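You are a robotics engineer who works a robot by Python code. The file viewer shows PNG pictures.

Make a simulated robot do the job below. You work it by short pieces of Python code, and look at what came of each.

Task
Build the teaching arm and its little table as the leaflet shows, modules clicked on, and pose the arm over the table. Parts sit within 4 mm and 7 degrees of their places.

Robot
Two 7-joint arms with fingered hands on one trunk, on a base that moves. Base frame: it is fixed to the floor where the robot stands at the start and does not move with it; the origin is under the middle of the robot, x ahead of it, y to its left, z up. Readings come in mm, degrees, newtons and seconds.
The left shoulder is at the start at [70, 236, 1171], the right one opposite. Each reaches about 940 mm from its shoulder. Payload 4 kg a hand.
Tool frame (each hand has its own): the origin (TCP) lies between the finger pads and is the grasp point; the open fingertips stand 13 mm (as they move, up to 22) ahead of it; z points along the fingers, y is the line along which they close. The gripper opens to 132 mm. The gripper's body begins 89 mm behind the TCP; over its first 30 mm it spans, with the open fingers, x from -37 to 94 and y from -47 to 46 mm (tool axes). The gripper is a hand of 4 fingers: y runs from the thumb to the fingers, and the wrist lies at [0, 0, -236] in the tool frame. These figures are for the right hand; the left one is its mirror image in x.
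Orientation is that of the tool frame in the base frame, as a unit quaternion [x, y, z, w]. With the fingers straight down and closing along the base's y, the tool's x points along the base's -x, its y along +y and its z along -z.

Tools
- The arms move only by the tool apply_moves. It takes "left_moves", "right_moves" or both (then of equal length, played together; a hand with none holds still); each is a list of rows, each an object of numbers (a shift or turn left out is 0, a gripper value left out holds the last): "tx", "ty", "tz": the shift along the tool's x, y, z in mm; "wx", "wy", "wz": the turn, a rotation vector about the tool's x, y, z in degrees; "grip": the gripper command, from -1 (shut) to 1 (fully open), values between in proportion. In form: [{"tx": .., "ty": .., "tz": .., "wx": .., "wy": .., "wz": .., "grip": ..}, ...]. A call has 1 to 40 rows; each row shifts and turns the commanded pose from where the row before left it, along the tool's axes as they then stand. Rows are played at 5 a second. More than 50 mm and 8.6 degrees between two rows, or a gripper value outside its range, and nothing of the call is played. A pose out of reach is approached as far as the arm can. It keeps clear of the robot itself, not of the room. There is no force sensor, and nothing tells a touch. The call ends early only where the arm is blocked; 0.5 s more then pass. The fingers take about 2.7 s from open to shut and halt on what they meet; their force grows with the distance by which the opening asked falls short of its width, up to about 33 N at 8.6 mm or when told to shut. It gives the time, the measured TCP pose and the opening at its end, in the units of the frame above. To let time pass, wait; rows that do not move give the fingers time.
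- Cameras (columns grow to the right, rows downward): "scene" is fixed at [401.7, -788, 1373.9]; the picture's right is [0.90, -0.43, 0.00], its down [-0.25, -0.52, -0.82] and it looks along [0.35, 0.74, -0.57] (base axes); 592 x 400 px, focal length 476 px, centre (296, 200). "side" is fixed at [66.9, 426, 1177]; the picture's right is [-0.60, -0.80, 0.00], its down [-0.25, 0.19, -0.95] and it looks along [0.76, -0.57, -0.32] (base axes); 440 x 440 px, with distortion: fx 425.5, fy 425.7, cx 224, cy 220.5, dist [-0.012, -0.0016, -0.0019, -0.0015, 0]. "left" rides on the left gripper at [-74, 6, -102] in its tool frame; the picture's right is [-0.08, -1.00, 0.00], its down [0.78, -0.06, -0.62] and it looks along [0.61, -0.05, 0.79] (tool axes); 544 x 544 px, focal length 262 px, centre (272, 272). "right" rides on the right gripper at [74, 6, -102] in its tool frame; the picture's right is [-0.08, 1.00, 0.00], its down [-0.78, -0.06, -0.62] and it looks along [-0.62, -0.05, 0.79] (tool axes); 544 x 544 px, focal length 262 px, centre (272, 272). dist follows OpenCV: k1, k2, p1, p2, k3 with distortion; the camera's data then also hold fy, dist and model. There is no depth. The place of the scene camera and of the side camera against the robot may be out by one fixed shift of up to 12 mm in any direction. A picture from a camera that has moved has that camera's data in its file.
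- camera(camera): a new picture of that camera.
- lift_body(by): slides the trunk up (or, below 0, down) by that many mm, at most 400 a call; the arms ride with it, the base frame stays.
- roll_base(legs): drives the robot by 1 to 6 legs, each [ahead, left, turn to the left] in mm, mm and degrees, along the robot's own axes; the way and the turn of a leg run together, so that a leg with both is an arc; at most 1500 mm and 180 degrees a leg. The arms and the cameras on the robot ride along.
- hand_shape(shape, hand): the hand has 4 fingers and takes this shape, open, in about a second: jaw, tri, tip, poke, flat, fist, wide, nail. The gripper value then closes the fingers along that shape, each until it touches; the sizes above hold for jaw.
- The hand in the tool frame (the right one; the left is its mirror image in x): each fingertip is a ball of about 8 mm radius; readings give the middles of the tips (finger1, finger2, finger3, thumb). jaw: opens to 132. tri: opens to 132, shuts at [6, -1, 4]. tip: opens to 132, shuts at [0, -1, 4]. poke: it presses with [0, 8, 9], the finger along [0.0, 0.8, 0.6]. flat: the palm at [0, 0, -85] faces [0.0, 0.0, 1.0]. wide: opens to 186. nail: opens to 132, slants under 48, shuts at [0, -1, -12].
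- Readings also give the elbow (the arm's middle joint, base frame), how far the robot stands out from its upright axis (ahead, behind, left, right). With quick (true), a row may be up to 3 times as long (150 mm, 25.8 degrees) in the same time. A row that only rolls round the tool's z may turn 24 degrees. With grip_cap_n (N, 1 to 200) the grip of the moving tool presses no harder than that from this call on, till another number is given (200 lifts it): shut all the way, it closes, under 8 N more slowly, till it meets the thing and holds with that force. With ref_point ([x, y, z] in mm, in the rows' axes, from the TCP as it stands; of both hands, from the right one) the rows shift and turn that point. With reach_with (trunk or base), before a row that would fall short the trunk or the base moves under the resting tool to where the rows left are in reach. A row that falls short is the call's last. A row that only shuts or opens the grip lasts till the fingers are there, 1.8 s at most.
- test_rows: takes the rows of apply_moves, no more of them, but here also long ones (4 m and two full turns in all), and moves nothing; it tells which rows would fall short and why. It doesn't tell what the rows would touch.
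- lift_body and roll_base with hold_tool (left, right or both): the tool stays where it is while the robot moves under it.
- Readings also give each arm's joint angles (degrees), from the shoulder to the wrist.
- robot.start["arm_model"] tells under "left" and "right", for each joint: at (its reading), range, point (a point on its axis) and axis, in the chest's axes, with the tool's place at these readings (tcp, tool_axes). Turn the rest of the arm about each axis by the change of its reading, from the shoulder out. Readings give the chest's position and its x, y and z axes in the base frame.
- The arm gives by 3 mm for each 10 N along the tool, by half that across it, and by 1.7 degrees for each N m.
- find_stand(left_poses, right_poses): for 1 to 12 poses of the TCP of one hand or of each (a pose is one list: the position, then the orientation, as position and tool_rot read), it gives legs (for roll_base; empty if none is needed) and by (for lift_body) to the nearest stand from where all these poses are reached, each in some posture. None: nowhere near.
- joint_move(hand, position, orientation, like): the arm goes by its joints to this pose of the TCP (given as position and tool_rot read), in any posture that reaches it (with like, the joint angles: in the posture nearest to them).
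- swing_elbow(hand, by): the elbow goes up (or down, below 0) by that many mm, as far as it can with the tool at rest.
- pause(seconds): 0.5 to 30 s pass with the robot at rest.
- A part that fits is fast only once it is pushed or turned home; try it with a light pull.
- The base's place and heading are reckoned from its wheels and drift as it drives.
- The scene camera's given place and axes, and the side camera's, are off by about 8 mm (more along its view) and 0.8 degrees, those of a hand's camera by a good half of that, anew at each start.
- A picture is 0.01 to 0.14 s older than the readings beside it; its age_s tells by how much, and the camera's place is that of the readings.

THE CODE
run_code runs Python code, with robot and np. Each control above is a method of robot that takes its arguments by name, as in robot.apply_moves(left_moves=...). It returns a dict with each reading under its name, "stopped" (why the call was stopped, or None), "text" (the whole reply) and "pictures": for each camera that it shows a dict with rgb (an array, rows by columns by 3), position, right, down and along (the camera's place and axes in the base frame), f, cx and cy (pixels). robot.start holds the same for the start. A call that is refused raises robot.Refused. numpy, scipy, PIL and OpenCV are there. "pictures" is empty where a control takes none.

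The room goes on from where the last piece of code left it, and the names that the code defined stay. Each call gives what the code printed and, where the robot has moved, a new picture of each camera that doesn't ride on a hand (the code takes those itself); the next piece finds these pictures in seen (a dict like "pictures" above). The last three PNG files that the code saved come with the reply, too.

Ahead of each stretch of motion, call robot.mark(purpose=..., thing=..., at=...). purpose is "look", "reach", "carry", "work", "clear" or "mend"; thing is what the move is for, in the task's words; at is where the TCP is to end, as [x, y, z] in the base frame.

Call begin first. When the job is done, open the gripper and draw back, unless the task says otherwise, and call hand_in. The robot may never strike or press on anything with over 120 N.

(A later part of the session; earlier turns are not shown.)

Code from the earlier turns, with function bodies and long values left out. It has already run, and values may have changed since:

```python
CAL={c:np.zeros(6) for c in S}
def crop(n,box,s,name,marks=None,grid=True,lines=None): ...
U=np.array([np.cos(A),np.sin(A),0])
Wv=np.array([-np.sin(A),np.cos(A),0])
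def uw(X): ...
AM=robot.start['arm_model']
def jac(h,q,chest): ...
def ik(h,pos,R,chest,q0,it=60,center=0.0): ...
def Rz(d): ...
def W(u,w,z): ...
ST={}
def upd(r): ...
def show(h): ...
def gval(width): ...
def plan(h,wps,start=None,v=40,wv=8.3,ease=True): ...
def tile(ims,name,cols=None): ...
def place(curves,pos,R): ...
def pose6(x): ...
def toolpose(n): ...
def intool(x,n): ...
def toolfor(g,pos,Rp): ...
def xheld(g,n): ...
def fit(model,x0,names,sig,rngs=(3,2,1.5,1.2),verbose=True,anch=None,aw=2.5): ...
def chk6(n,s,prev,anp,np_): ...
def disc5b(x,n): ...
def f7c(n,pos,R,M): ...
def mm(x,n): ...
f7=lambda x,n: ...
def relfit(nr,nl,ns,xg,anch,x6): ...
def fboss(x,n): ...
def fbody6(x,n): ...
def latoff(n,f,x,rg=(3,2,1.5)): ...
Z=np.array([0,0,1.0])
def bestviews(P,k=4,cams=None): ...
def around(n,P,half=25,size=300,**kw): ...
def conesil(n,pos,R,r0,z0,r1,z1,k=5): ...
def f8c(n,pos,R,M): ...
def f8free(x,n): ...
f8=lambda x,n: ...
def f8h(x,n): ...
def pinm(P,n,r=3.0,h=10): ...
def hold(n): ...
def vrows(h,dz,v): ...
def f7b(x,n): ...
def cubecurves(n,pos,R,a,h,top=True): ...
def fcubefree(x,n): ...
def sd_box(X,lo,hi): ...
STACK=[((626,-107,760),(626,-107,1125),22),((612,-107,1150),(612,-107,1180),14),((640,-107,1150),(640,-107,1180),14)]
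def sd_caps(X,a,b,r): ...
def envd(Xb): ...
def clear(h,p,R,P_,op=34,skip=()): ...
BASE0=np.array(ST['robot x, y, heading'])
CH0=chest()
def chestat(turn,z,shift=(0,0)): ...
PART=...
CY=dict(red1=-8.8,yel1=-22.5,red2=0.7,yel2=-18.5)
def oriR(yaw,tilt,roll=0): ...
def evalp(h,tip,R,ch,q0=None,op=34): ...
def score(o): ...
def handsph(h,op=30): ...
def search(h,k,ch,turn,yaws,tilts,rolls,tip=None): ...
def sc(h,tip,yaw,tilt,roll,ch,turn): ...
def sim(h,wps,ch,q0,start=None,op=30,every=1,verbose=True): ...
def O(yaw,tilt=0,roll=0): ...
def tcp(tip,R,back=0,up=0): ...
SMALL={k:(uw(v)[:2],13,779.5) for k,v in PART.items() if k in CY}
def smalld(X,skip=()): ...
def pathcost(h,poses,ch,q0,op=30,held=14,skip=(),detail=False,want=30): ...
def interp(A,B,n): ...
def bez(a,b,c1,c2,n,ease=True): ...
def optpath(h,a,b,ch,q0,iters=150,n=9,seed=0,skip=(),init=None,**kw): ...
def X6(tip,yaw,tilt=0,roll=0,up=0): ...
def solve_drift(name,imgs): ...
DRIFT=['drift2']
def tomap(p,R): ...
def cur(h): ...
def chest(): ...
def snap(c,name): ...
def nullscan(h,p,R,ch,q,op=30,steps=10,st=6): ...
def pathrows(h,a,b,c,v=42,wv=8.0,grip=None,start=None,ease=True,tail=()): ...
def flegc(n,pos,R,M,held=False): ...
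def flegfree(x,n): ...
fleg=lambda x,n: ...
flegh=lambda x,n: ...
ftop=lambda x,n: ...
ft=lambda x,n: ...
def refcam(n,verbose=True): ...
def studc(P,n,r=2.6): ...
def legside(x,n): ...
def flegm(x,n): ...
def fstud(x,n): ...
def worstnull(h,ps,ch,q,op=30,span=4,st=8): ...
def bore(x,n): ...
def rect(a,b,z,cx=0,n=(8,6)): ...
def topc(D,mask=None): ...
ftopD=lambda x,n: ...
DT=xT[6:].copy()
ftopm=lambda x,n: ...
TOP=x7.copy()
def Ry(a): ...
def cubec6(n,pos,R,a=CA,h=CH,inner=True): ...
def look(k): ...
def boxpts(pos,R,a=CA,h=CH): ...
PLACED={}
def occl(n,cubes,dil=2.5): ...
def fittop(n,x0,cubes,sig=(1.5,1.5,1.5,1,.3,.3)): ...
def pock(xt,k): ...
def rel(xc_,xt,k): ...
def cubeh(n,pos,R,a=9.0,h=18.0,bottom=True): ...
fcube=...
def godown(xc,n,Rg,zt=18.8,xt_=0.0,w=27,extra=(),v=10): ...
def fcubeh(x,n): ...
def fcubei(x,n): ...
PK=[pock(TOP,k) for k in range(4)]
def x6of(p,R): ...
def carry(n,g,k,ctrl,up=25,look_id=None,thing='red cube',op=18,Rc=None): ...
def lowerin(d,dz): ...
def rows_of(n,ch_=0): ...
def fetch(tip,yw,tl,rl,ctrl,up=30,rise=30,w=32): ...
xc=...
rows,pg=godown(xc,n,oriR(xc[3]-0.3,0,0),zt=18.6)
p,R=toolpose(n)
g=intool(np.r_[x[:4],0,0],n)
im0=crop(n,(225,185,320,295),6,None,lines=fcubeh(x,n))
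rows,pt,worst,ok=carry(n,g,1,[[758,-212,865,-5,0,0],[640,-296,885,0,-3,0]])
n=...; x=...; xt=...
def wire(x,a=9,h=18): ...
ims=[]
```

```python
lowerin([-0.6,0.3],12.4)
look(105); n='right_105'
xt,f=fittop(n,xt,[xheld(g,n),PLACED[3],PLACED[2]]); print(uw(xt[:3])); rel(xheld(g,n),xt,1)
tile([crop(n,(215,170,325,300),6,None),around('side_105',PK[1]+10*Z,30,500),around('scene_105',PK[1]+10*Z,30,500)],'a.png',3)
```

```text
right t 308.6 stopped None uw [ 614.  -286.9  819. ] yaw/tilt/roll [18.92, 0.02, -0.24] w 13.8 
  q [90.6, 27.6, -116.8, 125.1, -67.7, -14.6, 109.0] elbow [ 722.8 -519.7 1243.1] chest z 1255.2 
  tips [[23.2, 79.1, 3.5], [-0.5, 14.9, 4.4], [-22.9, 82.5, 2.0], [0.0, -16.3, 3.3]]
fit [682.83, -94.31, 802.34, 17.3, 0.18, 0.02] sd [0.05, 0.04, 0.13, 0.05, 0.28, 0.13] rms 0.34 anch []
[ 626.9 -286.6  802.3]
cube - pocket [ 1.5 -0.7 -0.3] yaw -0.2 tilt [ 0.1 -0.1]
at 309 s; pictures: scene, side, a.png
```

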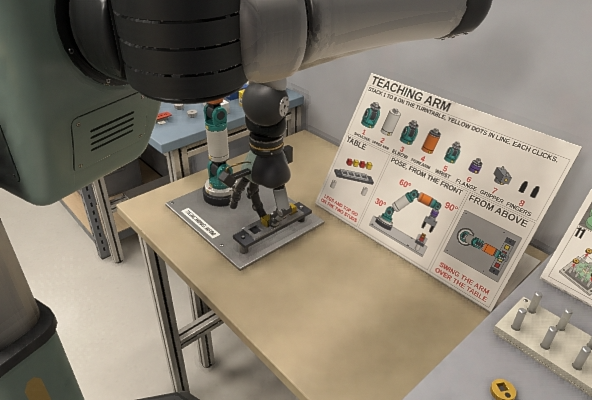

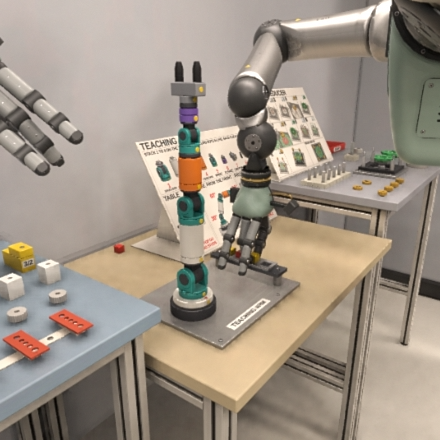

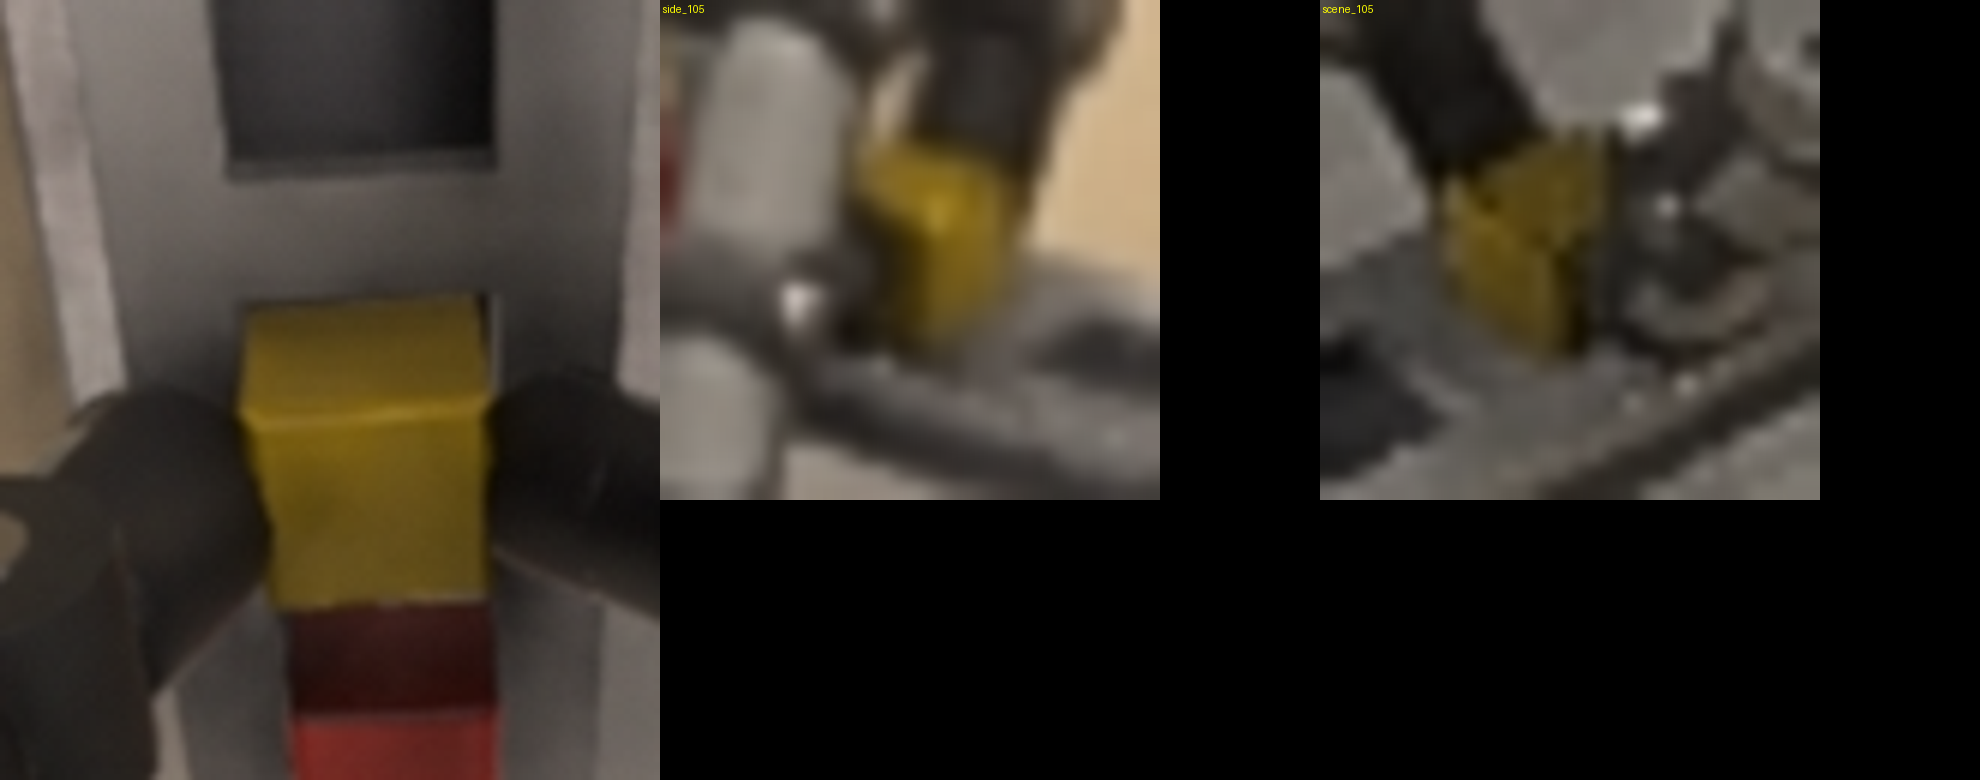

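```python
p,R=cur('right'); robot.mark(purpose='clear',thing='yellow cube',at=(p+28*Z).round(1).tolist())
r=upd(robot.apply_moves(right_moves=[dict(grip=gval(30))],grip_cap_n=20)); show('right')
look(106); n='right_106'; PLACED[1]=np.r_[PK[1],TOP[3],0,0]; SMALL['c1']=(uw(PK[1])[:2],13,819)
im0=crop(n,(200,150,340,340),4,None)
xr=[]
for nm in ('right_95','right_101'):
    xr.append(fit(fcube,[*PART['red2'][:2],761.2,16.7+CY['red2'],0,0],[nm],[3,3,.1,5,.05,.05],rngs=(4,3,2,1.5,1.2))); print(uw(xr[-1][:3]),xr[-1][3]-16.7)
tile([im0]+[around(nm,x_[:3]+9*Z,40,560,lines=fcube(x_,nm)) for nm,x_ in zip(('right_95','right_101'),xr)],'a.png')
ch=chest(); tipR=np.r_[PART['red2'][:2],775.5]; res=[]
for tl_ in (15,20,25,30,35,40):
    for rl in (-8,-4,0,4,8,12):
        s,o=sc('right',tipR,0.7,tl_,rl,ch,16)
        if o: res.append((round(s),tl_,rl,o[0].round().astype(int).tolist(),{a:b for a,b in o[1].items() if b[0]<45}))
for r_ in sorted(res,key=lambda t:-t[0])[:14]: print(r_)
```

```text
right t 310.3 stopped None uw [ 614.2 -287.   817.9] yaw/tilt/roll [18.92, 0.02, -0.24] w 31.2 
  q [90.4, 27.5, -116.8, 125.0, -67.6, -14.7, 108.9] elbow [ 722.2 -521.4 1242.1] chest z 1255.2 
  tips [[22.5, 98.7, -8.7], [0.2, 23.8, 4.7], [-23.0, 98.8, -7.8], [-0.1, -24.8, 4.2]]
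fit [972.98, 73.07, 761.16, 16.38, -0.0, 0.0] sd [0.35, 0.12, 0.11, 1.44, 0.05, 0.05] rms 0.36 anch []
[ 952.9 -209.6  761.2] -0.3246140521936347
fit [974.01, 73.99, 761.16, 15.66, -0.01, 0.0] sd [0.38, 0.12, 0.11, 1.07, 0.05, 0.05] rms 0.36 anch []
[ 954.2 -209.   761.2] -1.0353334861126164
(24, 35, 8, [79, 8, -114, 61, -59, -34, 73], {'leaf': (24, 'hand2'), 'wall': (24, 'hand20'), 'table': (-8, 'hand16')})
(23, 30, 8, [80, 7, -114, 57, -61, -26, 71], {'leaf': (27, 'hand2'), 'wall': (23, 'hand20'), 'table': (-6, 'hand16')})
(22, 20, 4, [81, 8, -114, 52, -60, -11, 64], {'leaf': (22, 'hand0'), 'wall': (23, 'hand20'), 'table': (3, 'hand8')})
(22, 25, 8, [81, 6, -114, 52, -62, -19, 68], {'leaf': (30, 'hand1'), 'wall': (22, 'hand20'), 'table': (-5, 'hand16')})
(22, 40, 8, [78, 9, -114, 64, -58, -40, 75], {'leaf': (22, 'hand2'), 'wall': (25, 'hand20'), 'table': (-10, 'hand16')})
(21, 20, 8, [81, 3, -116, 45, -63, -10, 64], {'leaf': (33, 'hand1'), 'wall': (21, 'hand20'), 'table': (-3, 'hand16')})
(20, 15, 4, [82, 4, -116, 44, -61, -2, 61], {'leaf': (20, 'wrist'), 'wall': (22, 'hand20'), 'table': (3, 'hand8')})
(20, 15, 8, [81, -1, -119, 36, -64, 0, 60], {'leaf': (36, 'wrist'), 'wall': (20, 'hand20'), 'table': (-1, 'hand16')})
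(20, 35, 12, [78, 4, -114, 55, -63, -32, 75], {'leaf': (32, 'hand2'), 'wall': (20, 'hand20'), 'table': (-14, 'hand16')})
(20, 40, 12, [77, 4, -114, 58, -63, -39, 77], {'leaf': (30, 'hand2'), 'wall': (20, 'hand20'), 'table': (-15, 'hand16')})
(19, 25, 4, [81, 10, -113, 58, -58, -20, 67], {'leaf': (19, 'hand1'), 'wall': (25, 'hand20'), 'table': (2, 'hand16')})
(19, 25, 12, [80, 1, -116, 45, -65, -17, 68], {'leaf': (38, 'hand2'), 'wall': (19, 'hand20'), 'table': (-11, 'hand16')})
(19, 30, 12, [79, 3, -115, 51, -64, -25, 72], {'leaf': (35, 'hand2'), 'wall': (19, 'hand20'), 'table': (-13, 'hand16')})
(18, 20, 12, [80, -3, -118, 37, -66, -8, 64], {'leaf': (42, 'hand2'), 'wall': (18, 'hand20'), 'table': (-9, 'hand16')})
at 310 s; pictures: scene, side, a.png
```

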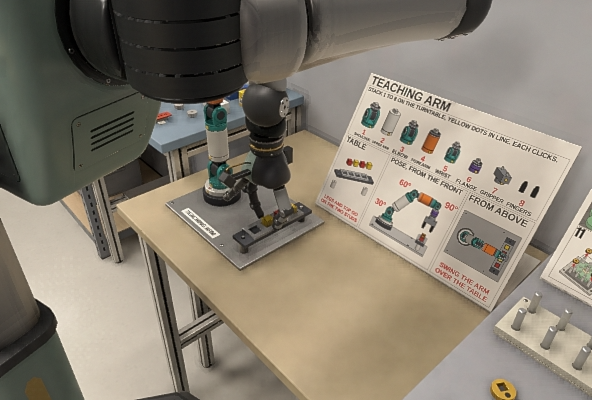

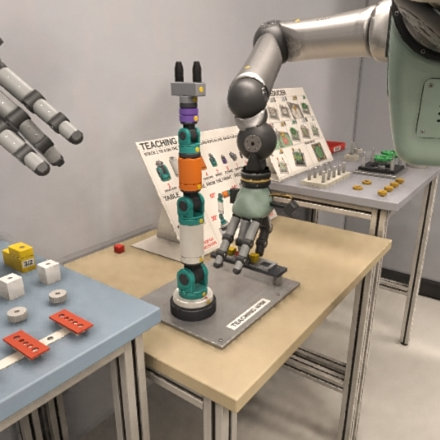

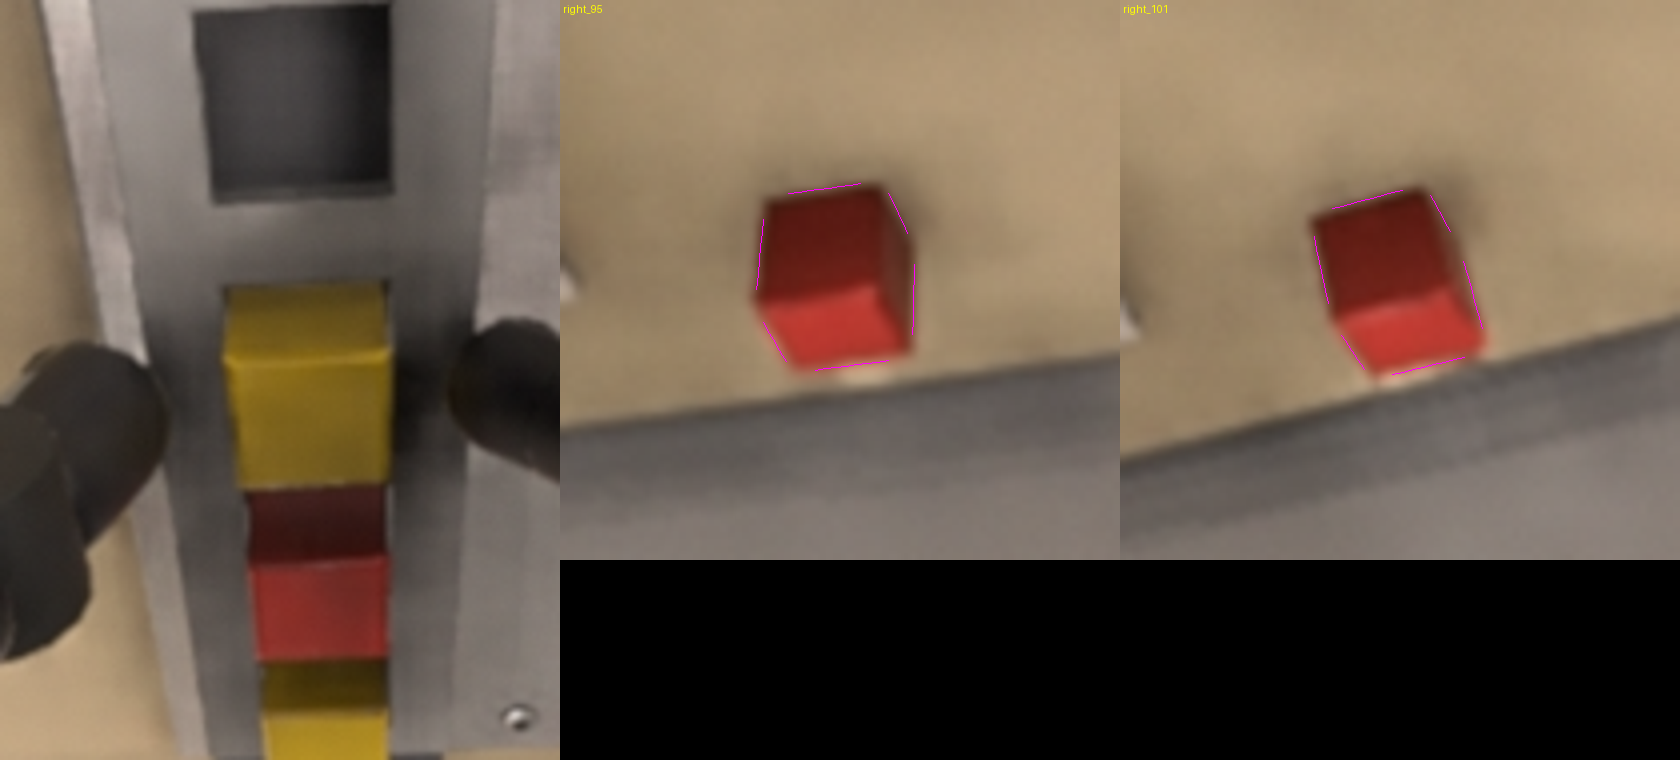

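```python
tipR=W(953.5,-209.3,761.3+13.2)
p,R=cur('right'); a=x6of(p+30*Z,R); b=X6(tipR,-0.7,18,5,28); b[0]-=8; b[1]+=6
ch=chest(); q0=np.array(ST['right_joint angles'])
c_,q1=optpath('right',a,b,ch,q0,init=[[720,-285,890,-5,0,0],[830,-150,840,-2,12,0]],iters=220,n=14,want=36,held=6)
worstnull('right',bez(a,b,c_[0],c_[1],16),ch,q0)
Rg=O(-0.7,18,4); q2,_=sim('right',[(tcp(tipR,Rg),Rg,None,8)],ch,q1,start=(W(*b[:3]),O(*b[3:])),op=28)
worstnull('right',[(tcp(tipR,Rg),Rg)],ch,q2)
```

```text
ctrl [[768, -278, 930, 2, 3, 0], [771, -62, 818, 0, 7, 0]] f 880 {'stack': (36, 'hand16', 3), 'leaf': (25, 'hand2', 19), 'wall': (28, 'hand20', 19), 'table': (30, 'hand8', 19), 'small': (12, '', 19), 'joint': (37, 'J5', 4)} qend [81, 7, -104, 50, -68, -15, 62]
{'stack': ((36, 'hand16'), 2), 'leaf': ((25, 'hand2'), 15)}
5 rows; err 0.0 qmin [74, 8, -102, 44, -68, -24, 51] qmax [79, 8, -93, 49, -66, -17, 59] 
    {'leaf': (24, 'wrist', 4), 'wall': (20, 'hand20', 4), 'table': (2, 'hand8', 4)}
{'stack': ((185, 'fore'), 0), 'leaf': ((15, 'wrist'), 0)}
at 310 s; pictures: none, as the robot has not moved
```

```python
rows0,ps0=plan('right',[(p+11*Z,None,None,12),(p+30*Z,None,None,22)],ease=False)
rows=rows0+pathrows('right',a,b,c_,start=ps0[-1],v=34,grip=gval(30))
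t_=robot.test_rows(right_moves=rows); print(len(rows),t_['text'][:30])
if 'every row is in reach' in t_['text']:
    robot.mark(purpose='reach',thing='red cube',at=W(*b[:3]).round(1).tolist())
    r=upd(robot.apply_moves(right_moves=rows+hold(2))); show('right')
    look(107); n='right_107'
    xc=fit(fcube,np.r_[tipR[:2],761.2,16,0,0],[n],[3,3,1,5,.05,.05],rngs=(5,4,3,2,1.5,1.2)); print(uw(xc[:3]),xc[3]-16.7,intool(xc,n)[0])
    tile([crop(n,(0,0,544,544),1.3,None),around(n,xc[:3]+9*Z,25,700,lines=fcube(xc,n)),around('side_107',W(900,-210,950),200,700),around('left_107',W(900,-210,950),200,700)],'a.png',2)
    pp,RR=cur('right'); q=np.array(ST['right_joint angles']); _,_,P_,_=jac('right',q,chest()); print({k:v for k,v in clear('right',pp,RR,P_,30).items() if v[0]<60})
```

```text
16 every row is in reach
right fi
right t 314.1 stopped None uw [ 943.7 -202.   805.6] yaw/tilt/roll [14.27, 17.93, -5.01] w 30.4 
  q [89.9, 4.8, -124.6, 57.1, -60.0, -0.9, 75.4] elbow [ 708.  -385.7 1229.3] chest z 1249.6 
  tips [[22.6, 102.2, -11.5], [-0.2, 22.7, 5.0], [-22.9, 102.2, -11.9], [-0.1, -24.8, 4.2]]
fit [975.65, 74.38, 758.6, 18.87, -0.0, -0.0] sd [0.51, 0.08, 0.52, 0.74, 0.05, 0.05] rms 0.34 anch []
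[ 955.9 -209.1  758.6] 2.1659126624642298 [ 2.7 -1.1 49.6]
{'leaf': (26, 'hand2'), 'wall': (28, 'hand20'), 'table': (29, 'hand16')}
at 314 s; pictures: scene, side, a.png
```

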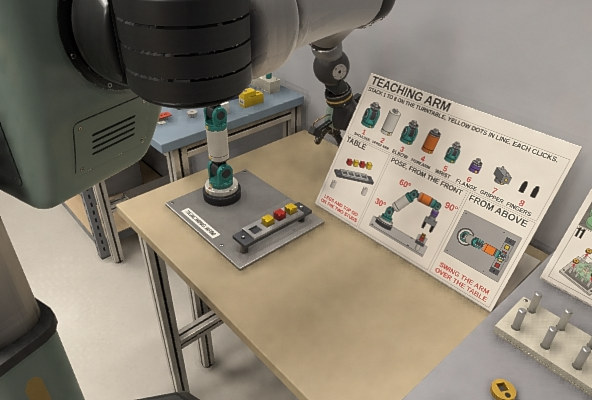

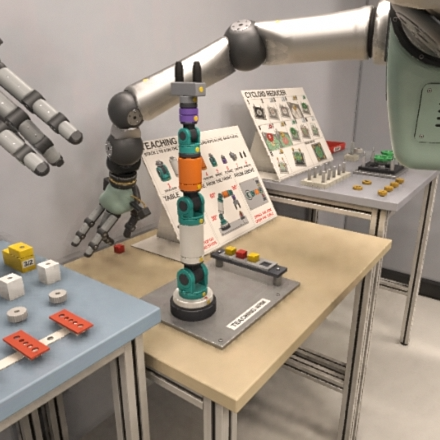

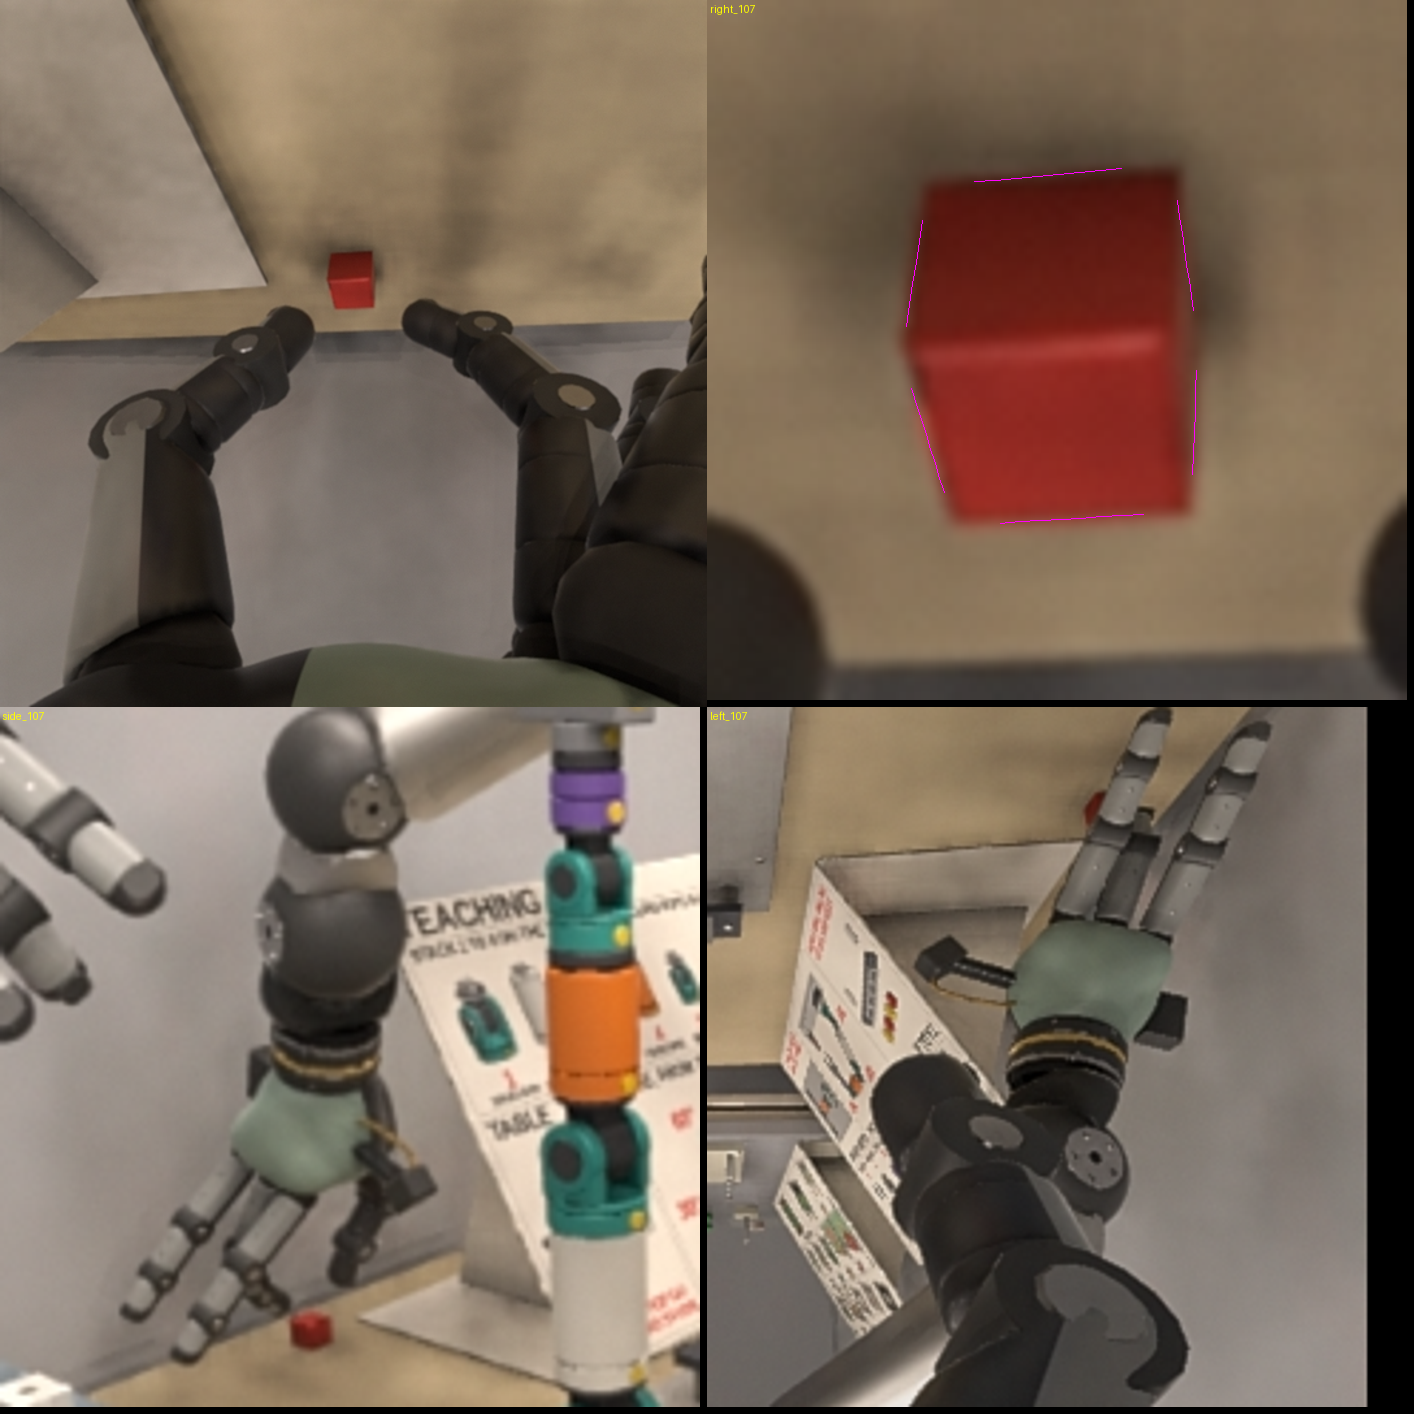

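```python
xc=fit(fcube,np.r_[tipR[:2],761.0,17.5,0,0],[n],[3,3,.1,5,.05,.05],rngs=(4,3,2,1.5,1.2)); print(uw(xc[:3]),xc[3]-16.7)
Rg=O(1.0,18,4.5); tip=np.r_[xc[:2],761.0+13.0]; pg=tcp(tip,Rg)+Rg[:,1]*0.8
p,R=toolpose(n)
wps=[(pg+14*Z+1*Wv,Rg,gval(27),9),(pg+5*Z,Rg,gval(27),9.5),(pg+1.5*Z,Rg,gval(27),4),(pg,Rg,gval(27),2)]
sim('right',wps,chest(),np.array(ST['right_joint angles']),start=(p,R),op=27)
rows,_=plan('right',wps,start=(p,R),ease=False)
robot.mark(purpose='reach',thing='red cube',at=pg.round(1).tolist())
r=upd(robot.apply_moves(right_moves=rows+hold(1))); show('right')
look(108); n='right_108'
x=fit(fcube,xc,[n],[2,2,2,3,.05,.05],rngs=(4,3,2,1.5,1.2)); print(uw(x[:3]),x[3]-16.7); p,R=toolpose(n); print('centre of upper part in tool',R.T@(x[:3]+13*Z-p))
x2=fit(fcube,xc,[n],[2,2,.1,3,.05,.05],rngs=(4,3,2,1.5,1.2)); print(uw(x2[:3]),R.T@(x2[:3]+13*Z-p))
tile([crop(n,(150,160,360,330),4,None,lines=fcube(x,n)),around('side_108',x[:3]+9*Z,60,680)],'a.png')
```

```text
fit [973.41, 74.24, 760.9, 17.71, -0.01, -0.0] sd [0.2, 0.08, 0.16, 0.72, 0.05, 0.05] rms 0.39 anch []
[ 953.7 -208.6  760.9] 1.013274302279381
5 rows; err 0.0 qmin [78, 6, -120, 47, -64, -15, 57] qmax [87, 7, -105, 53, -61, -4, 70] 
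    {'leaf': (25, 'hand1', 0), 'wall': (23, 'hand20', 1), 'table': (2, 'hand8', 4)}
right t 315.4 stopped None uw [ 951.7 -206.7  778.6] yaw/tilt/roll [16.59, 17.74, -4.42] w 27.8 
  q [84.9, 5.2, -121.5, 51.4, -58.2, -3.2, 67.9] elbow [ 705.1 -388.7 1205.2] chest z 1251.2 
  tips [[23.0, 101.2, -10.2], [0.2, 22.8, 4.5], [-22.4, 101.1, -11.1], [-0.2, -22.5, 2.8]]
fit [974.63, 73.33, 759.17, 18.06, -0.01, -0.0] sd [0.39, 0.08, 0.33, 0.61, 0.05, 0.05] rms 0.27 anch []
[ 954.6 -209.8  759.2] 1.3632902567953131
centre of upper part in tool [-0.9 -1.9  6.9]
fit [973.1, 73.11, 760.63, 17.54, -0.02, -0.01] sd [0.35, 0.09, 0.29, 0.59, 0.05, 0.05] rms 0.42 anch []
[ 953.1 -209.6  760.6] [ 0.1 -1.8  5. ]
at 315 s; pictures: scene, side, a.png
```

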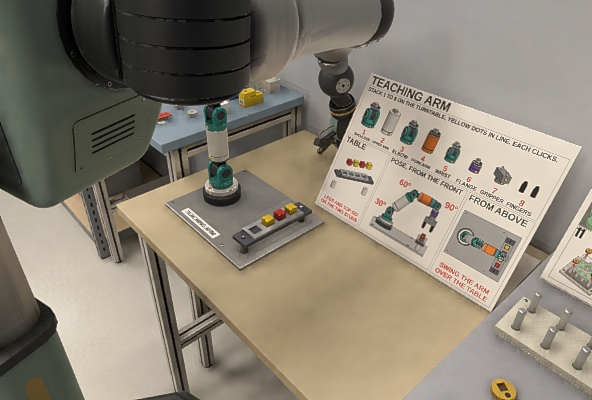

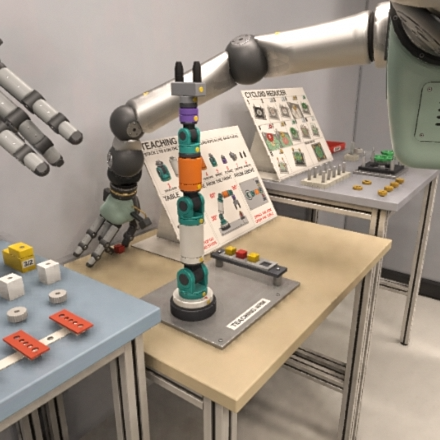

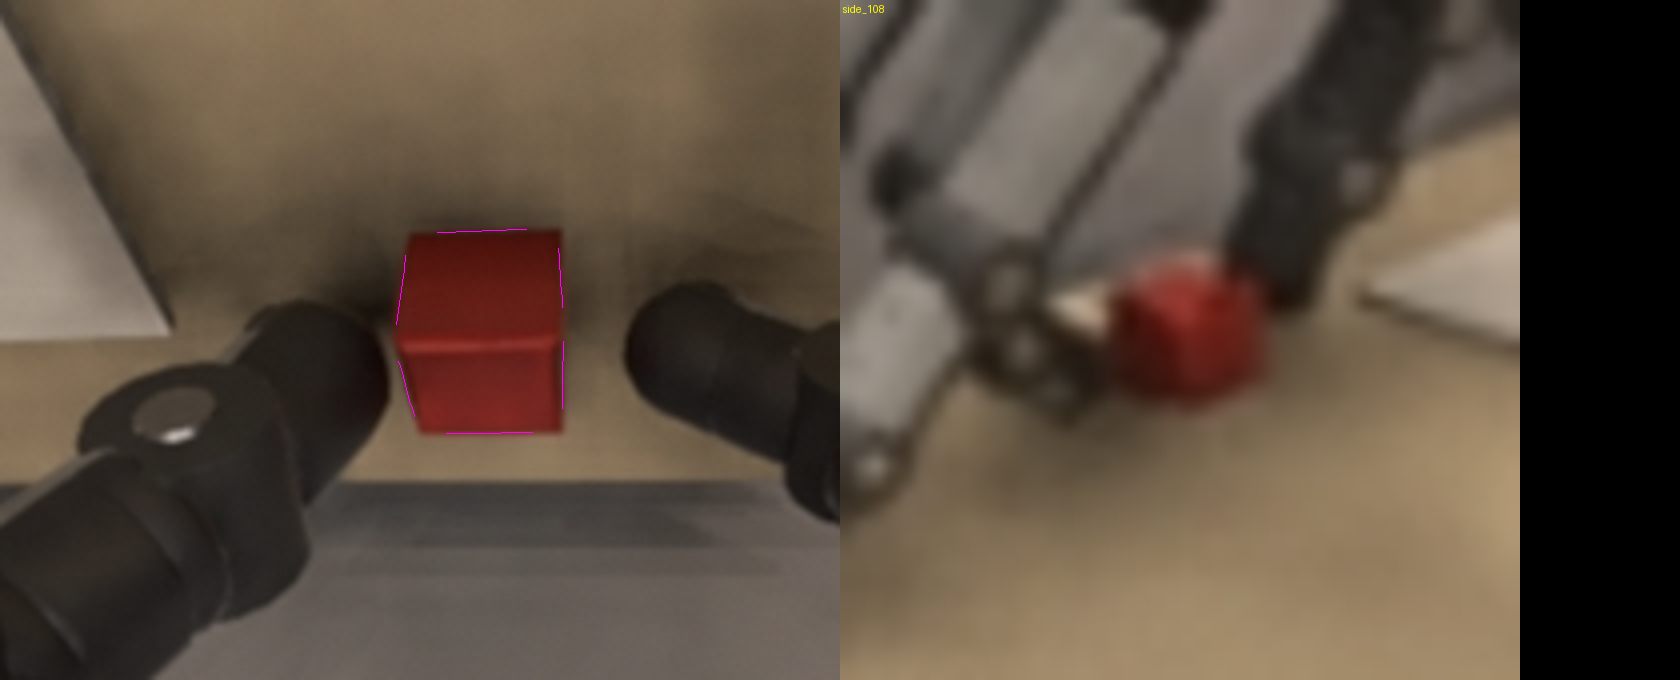

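```python
r=upd(robot.apply_moves(right_moves=[dict(tx=-0.2,ty=-1.5,tz=1.4),dict(grip=gval(8))],grip_cap_n=8)); show('right')
look(109); n='right_109'
p,R=toolpose(n); x=fit(fcubeh,x2,[n],[2,2,.3,3,1.5,1.5],rngs=(4,3,2,1.5,1.2)); print(uw(x[:3]),x[3]-16.7,R.T@(x[:3]+13*Z-p))
tile([crop(n,(190,160,360,330),4,None,lines=fcubeh(x,n)),around('side_109',x[:3]+9*Z,60,680)],'a.png')
g=intool(np.r_[x[:4],0,0],n); SMALL.pop('red2',None)
pt,Rp=toolfor(g,PK[0]+12.5*Z,Rz(TOP[3])); print(x6of(pt,Rp))
a=x6of(p+28*Z-8*U+5*Wv,R); b=x6of(pt+14*Z,Rp); a[5]*=-1; b[5]*=-1; print(a,b, np.abs(O(*a[3:])-R).max())
ch=chest(); q0=np.array(ST['right_joint angles'])
c_,q1=optpath('right',a,b,ch,q0,init=[[790,-90,830,0,7,2],[720,-330,940,2,3,2]],iters=260,n=14,want=36,op=18)
worstnull('right',bez(a,b,c_[0],c_[1],16),ch,q0,op=18)
```

```text
right t 316.9 stopped None uw [ 952.5 -209.   776.9] yaw/tilt/roll [16.59, 17.74, -4.42] w 15.0 
  q [84.8, 5.3, -121.6, 51.3, -58.0, -3.2, 67.8] elbow [ 705.6 -389.7 1201.5] chest z 1251.2 
  tips [[23.8, 93.8, -5.2], [-0.2, 14.1, 5.0], [-23.6, 93.1, -3.7], [-0.7, -15.5, 3.4]]
fit [972.99, 75.73, 761.27, 17.51, -0.39, 0.18] sd [0.52, 0.28, 0.34, 0.66, 1.03, 1.42] rms 0.42 anch []
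[ 953.7 -207.1  761.3] 0.8116559821495812 [0.7 0.3 3. ]
[ 583.2 -287.5  829.6   -0.5   17.9   -4.3]
[ 945.5 -202.2  805.4   -0.2   17.9    4.3] [ 583.2 -287.5  843.6   -0.5   17.9    4.3] 0.02206650418634909
ctrl [[759, -46, 927, 21, 16, 2], [772, -335, 898, 104, -21, 2]] f 1412 {'stack': (35, 'hand20', 11), 'leaf': (29, 'hand2', 0), 'small': (6, '', 19), 'joint': (22, 'J5', 18)} qend [100, 2, -125, 136, -76, -23, 151]
{'stack': ((35, 'hand20'), 9), 'leaf': ((32, 'hand2'), 0)}
at 317 s; pictures: scene, side, a.png
```

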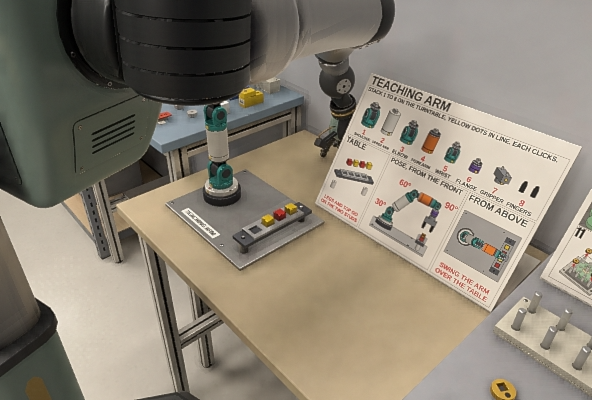

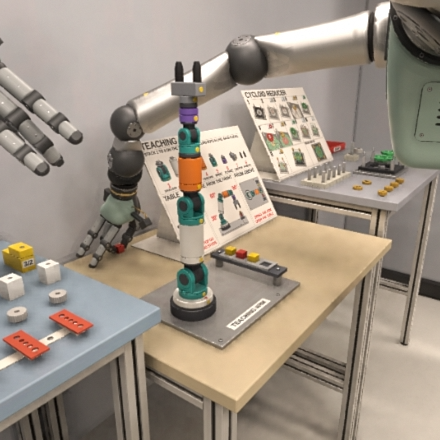

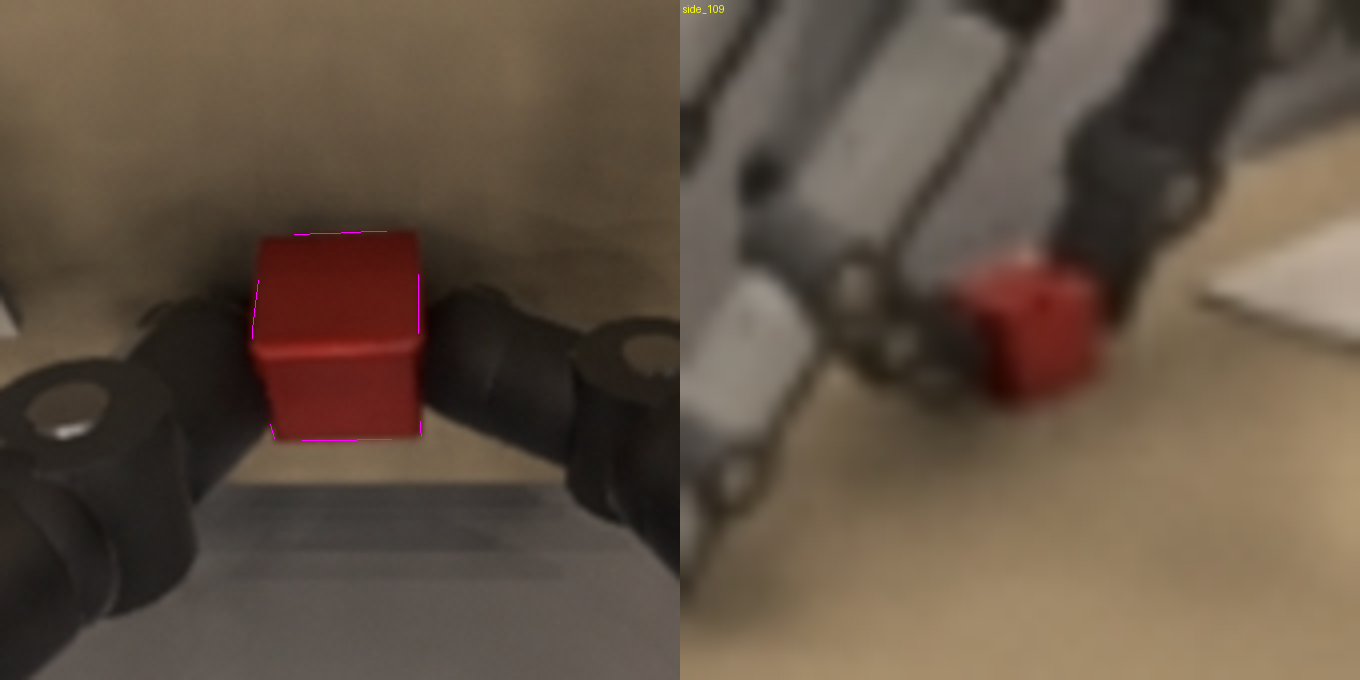

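```python
show('left'); print(AM['left']['_lo'],AM['left']['_hi']); print(uw(np.r_[BASE0[:2],0]),CH0, chest(), STACK)
print({k:v for k,v in ST.items() if 'finger' not in k and 'joint' not in k})
pp,RR,P_,J=jac('left',np.array(ST['left_joint angles']),chest()); print([uw(x) for x in P_])
print(DRIFT, CAL.get('drift2'))
tile([crop('side_109',(0,180,220,440),3,None),crop('left_109',(0,0,544,544),1.43,None)],'a.png')
```

```text
left t 316.9 stopped None uw [ 661.3  136.9 1091.7] yaw/tilt/roll [94.69, -34.85, -0.28] w 110.0 
  q [129.3, 42.8, -138.0, 82.7, -69.6, 64.4, -82.7] elbow [ 385.6  243.3 1404.2] chest z 1251.2 
  tips [[-23.1, 102.0, -10.2], [0.0, 63.0, 6.0], [23.3, 103.4, -11.9], [-0.4, -64.9, 4.3]]
[ -66.  -23. -147.    2.  -84. -115. -172.] [170. 147. 147. 144.  84. 115. 172.]
[ 239.4 -281.2    0. ] (array([ 311.4, -193.8, 1439.6]), array([[ 1. , -0.3,  0. ],
       [ 0.3,  1. ,  0. ],
       [-0. , -0. ,  1. ]])) (array([ 312.9, -194. , 1251. ]), array([[ 0.8, -0.5,  0. ],
       [ 0.5,  0.8,  0. ],
       [-0. , -0. ,  1. ]])) [((626, -107, 760), (626, -107, 1125), 22), ((612, -107, 1150), (612, -107, 1180), 14), ((640, -107, 1150), (640, -107, 1180), 14)]
{'stopped': None, 'time': 316.9, 'left_position': [592.1, 322.8, 1091.5], 'left_tool_rot': [0.703, -0.645, 0.222, 0.201], 'left_gripper_width': 110.0, 'left_shape': 'tip', 'left_elbow': [299.4, 343.8, 1404.2], 'right_position': [971.5, 77.1, 776.3], 'right_tool_rot': [-0.151, 0.976, -0.015, 0.158], 'right_gripper_width': 15.0, 'right_shape': 'tip', 'right_elbow': [787.8, -170.5, 1201.5], 'trunk travel left (down, up)': [-731.0, 209.0], 'robot x, y, heading': [306.6, -196.0, 33.5], 'stands out': [764.0, 288.0, 541.0, 325.0], 'chest position': [313.9, -193.9, 1251.2], 'chest axes': [[0.8331, 0.5531, -0.0043],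 [-0.5531, 0.8331, -0.0011], [0.003, 0.0033, 1.0]]}
[array([ 260.9, -100.9, 1251. ]), array([ 240. ,  -30.7, 1250.9]), array([ 276.5,   54.2, 1299.1]), array([ 390.8,  244.6, 1402.8]), array([ 668.5,  234.2, 1355.4]), array([ 685.8,  269.6, 1287.5]), array([ 679.7,  238.8, 1242.3])]
['drift2'] [-0.1 -1.6  0.2  0.  -0.1 -0.3]
at 317 s; pictures: a.png
```

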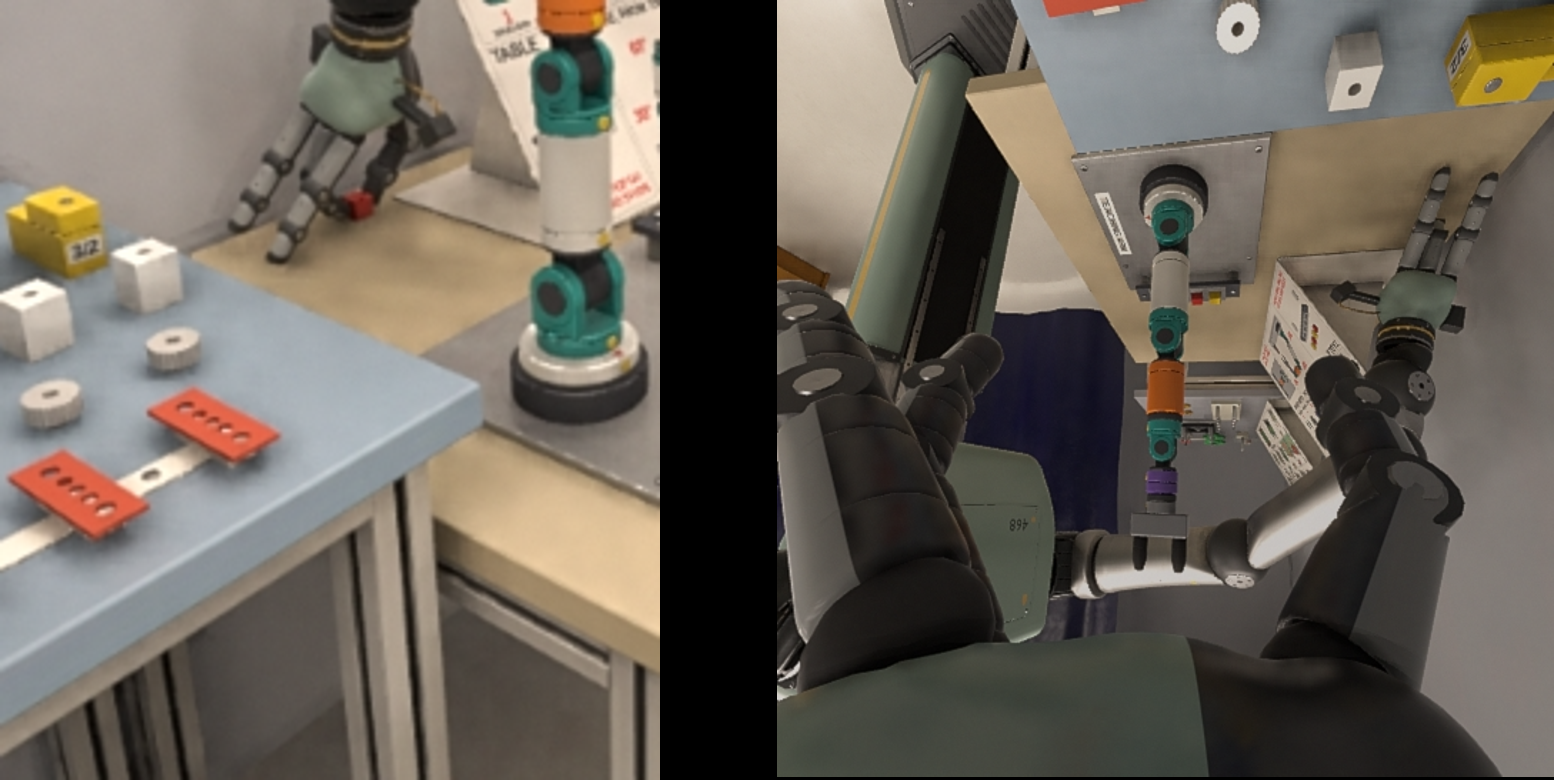

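```python
S0=W(626,-107,837.0); L1,L2=132.0,115.0; PSI0=0.1
def TA(ts,te,tw,psi):
    Q=Rz(psi+PSI0); d=Q@(-U); h=Q@Wv
    A=lambda t:Z*np.cos(np.radians(t))+d*np.sin(np.radians(t)); N=lambda t:d*np.cos(np.radians(t))-Z*np.sin(np.radians(t))
    E=S0+L1*A(ts); Wr=E+L2*A(ts+te)
    return dict(h=h,d=d,E=E,Wr=Wr,a=[A(ts),A(ts+te),A(ts+te+tw)],n=[N(ts),N(ts+te),N(ts+te+tw)])
def gpose(ang,link,s,phi,dist=None):
    T=TA(*ang); a,n=T['a'][link],T['n'][link]
    P=(T['E']+(dist or 59)*a) if link==1 else (T['Wr']+(dist or 68.4)*a)
    z=-(T['h']*np.cos(np.radians(phi))+a*np.sin(np.radians(phi))); y=s*n; R=np.stack([np.cross(y,z),y,z],1)
    return P-4.3*z,R
def chest_for(du,dw,hd,z):
    c=W(239.4+du,-281.2+dw,z); return c+Rz(16.7+hd)@[6,0,0],Rz(16.7+hd)
def selfclear(P_,p,R,ch,h='left'):
    X=np.vstack([np.linspace(P_[3],P_[4],8),np.linspace(P_[4],P_[6],3),p+np.array([[0,0,-180],[0,0,-120],[-78*(1 if h=='left' else -1),0,-107]])@R.T]); Y=(X-ch[0])@ch[1]
    return float(min(sd_box(Y,(-150,-170,-230),(130,170,130)).min(),sd_box(Y,(-100,-90,-1200),(100,90,0)).min())-42)
def runpath(h,poses,ch,q,op=44):
    w={'joint':(999,''),'err':(999,''),'self':(999,'')}; Qs=[]
    for i,(p,R) in enumerate(poses):
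        q,e,P_=ik(h,p,R,ch,q,center=2.0,it=60 if i==0 else 30); Qs.append(q); m=np.minimum(q-AM[h]['_lo'],AM[h]['_hi']-q)
        c=clear(h,p,R,P_,op,skip=('stack','tt')); c['joint']=(round(m.min()*3),'J%d'%(m.argmin()+1)); c['err']=(round(100-20*e),''); c['self']=(round(selfclear(P_,p,R,ch,h)),'')
        for k,v in c.items():
            if k not in w or v[0]<w[k][0]: w[k]=(v[0],v[1],i)
    return min(v[0] for v in w.values()),w,np.array(Qs)
def path1(s,phi): return [gpose((0,0,t,0),2,s,phi) for t in (0,30,60,90)]
def path2(s,pa,pb,pc): return [gpose((t/3,2*t/3,90,0),1,s,pa+(pb-pa)*t/90) for t in (0,30,60,90)]+[gpose((30,60,90,ps),1,s,pb+(pc-pb)*ps/90) for ps in (30,60,90)]
qL=np.array(ST['left_joint angles']); import time,itertools; t0=time.time(); res=[]
for du,dw,hd,z in [(0,0,17,1250),(-80,0,17,1250),(-160,0,17,1250),(-80,0,0,1250),(-160,0,0,1250),(-160,0,0,1350),(-160,0,17,1350),(-160,0,0,1150)]:
    ch=chest_for(du,dw,hd,z); b1=[];b2=[]
    for s in (1,-1):
        q=qL.copy(); q[6]=-80 if s==1 else 100
        for phi in (0,20,40):
            sc_,w,Qs=runpath('left',path1(s,phi),ch,q); b1.append((sc_,s,phi,min(w.items(),key=lambda t:t[1][0])))
            sc_,w,Qs=runpath('left',path2(s,phi,phi,-20),ch,q); b2.append((sc_,s,phi,min(w.items(),key=lambda t:t[1][0])))
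    print(du,dw,hd,z,'\n  1:',sorted(b1,key=lambda t:-t[0])[:3],'\n  2:',sorted(b2,key=lambda t:-t[0])[:3])
    if time.time()-t0>100: break
print(time.time()-t0)
```

```text
0 0 17 1250 
  1: [(62, 1, 0, ('joint', (62, 'J4', 2))), (37, -1, 0, ('joint', (37, 'J7', 0))), (18, 1, 20, ('joint', (18, 'J4', 2)))] 
  2: [(1, -1, 20, ('self', (1, '', 6))), (-23, 1, 0, ('blue', (-23, 'wrist', 3))), (-23, -1, 0, ('blue', (-23, 'wrist', 3)))]
-80 0 17 1250 
  1: [(100, 1, 0, ('err', (100, '', 0))), (64, -1, 0, ('joint', (64, 'J7', 0))), (57, -1, 20, ('joint', (57, 'J4', 2)))] 
  2: [(25, -1, 20, ('blue', (25, 'hand1', 3))), (22, -1, 40, ('joint', (22, 'J4', 2))), (17, 1, 40, ('joint', (17, 'J7', 6)))]
-160 0 17 1250 
  1: [(100, 1, 0, ('err', (100, '', 0))), (100, 1, 20, ('err', (100, '', 0))), (100, -1, 0, ('err', (100, '', 0)))] 
  2: [(52, -1, 40, ('blue', (52, 'hand2', 3))), (25, 1, 20, ('blue', (25, 'hand1', 3))), (25, 1, 40, ('blue', (25, 'hand4', 3)))]
-80 0 0 1250 
  1: [(69, 1, 0, ('joint', (69, 'J4', 2))), (24, 1, 20, ('joint', (24, 'J4', 2))), (24, -1, 20, ('joint', (24, 'J4', 2)))] 
  2: [(25, -1, 20, ('blue', (25, 'hand1', 3))), (4, 1, 20, ('joint', (4, 'J7', 6))), (-23, -1, 0, ('blue', (-23, 'wrist', 3)))]
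-160 0 0 1250 
  1: [(100, 1, 0, ('err', (100, '', 0))), (63, 1, 20, ('joint', (63, 'J4', 2))), (63, -1, 20, ('joint', (63, 'J4', 2)))] 
  2: [(27, -1, 40, ('joint', (27, 'J4', 2))), (25, 1, 20, ('blue', (25, 'hand1', 3))), (25, 1, 40, ('blue', (25, 'hand4', 3)))]
-160 0 0 1350 
  1: [(100, 1, 0, ('err', (100, '', 0))), (83, 1, 20, ('joint', (83, 'J4', 2))), (83, -1, 20, ('joint', (83, 'J4', 2)))] 
  2: [(52, -1, 40, ('blue', (52, 'hand2', 3))), (25, 1, 20, ('blue', (25, 'hand1', 3))), (25, 1, 40, ('blue', (25, 'hand4', 3)))]
-160 0 17 1350 
  1: [(100, 1, 0, ('err', (100, '', 0))), (100, 1, 20, ('err', (100, '', 0))), (100, -1, 0, ('err', (100, '', 0)))] 
  2: [(52, -1, 40, ('blue', (52, 'hand2', 3))), (25, 1, 20, ('blue', (25, 'hand1', 3))), (25, 1, 40, ('blue', (25, 'hand4', 3)))]
-160 0 0 1150 
  1: [(97, 1, 0, ('joint', (97, 'J4', 3))), (62, -1, 0, ('joint', (62, 'J5', 0))), (50, 1, 20, ('joint', (50, 'J4', 3)))] 
  2: [(11, 1, 20, ('joint', (11, 'J4', 5))), (11, -1, 20, ('joint', (11, 'J4', 5))), (-23, 1, 0, ('blue', (-23, 'wrist', 3)))]
13.006632089614868
at 317 s; pictures: none, as the robot has not moved
```

```python
tile([crop('left_109',(150,0,544,160),3,None),crop('side_109',(0,220,200,380),5,None)],'a.png',1)
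```

```text
at 317 s; pictures: a.png
```

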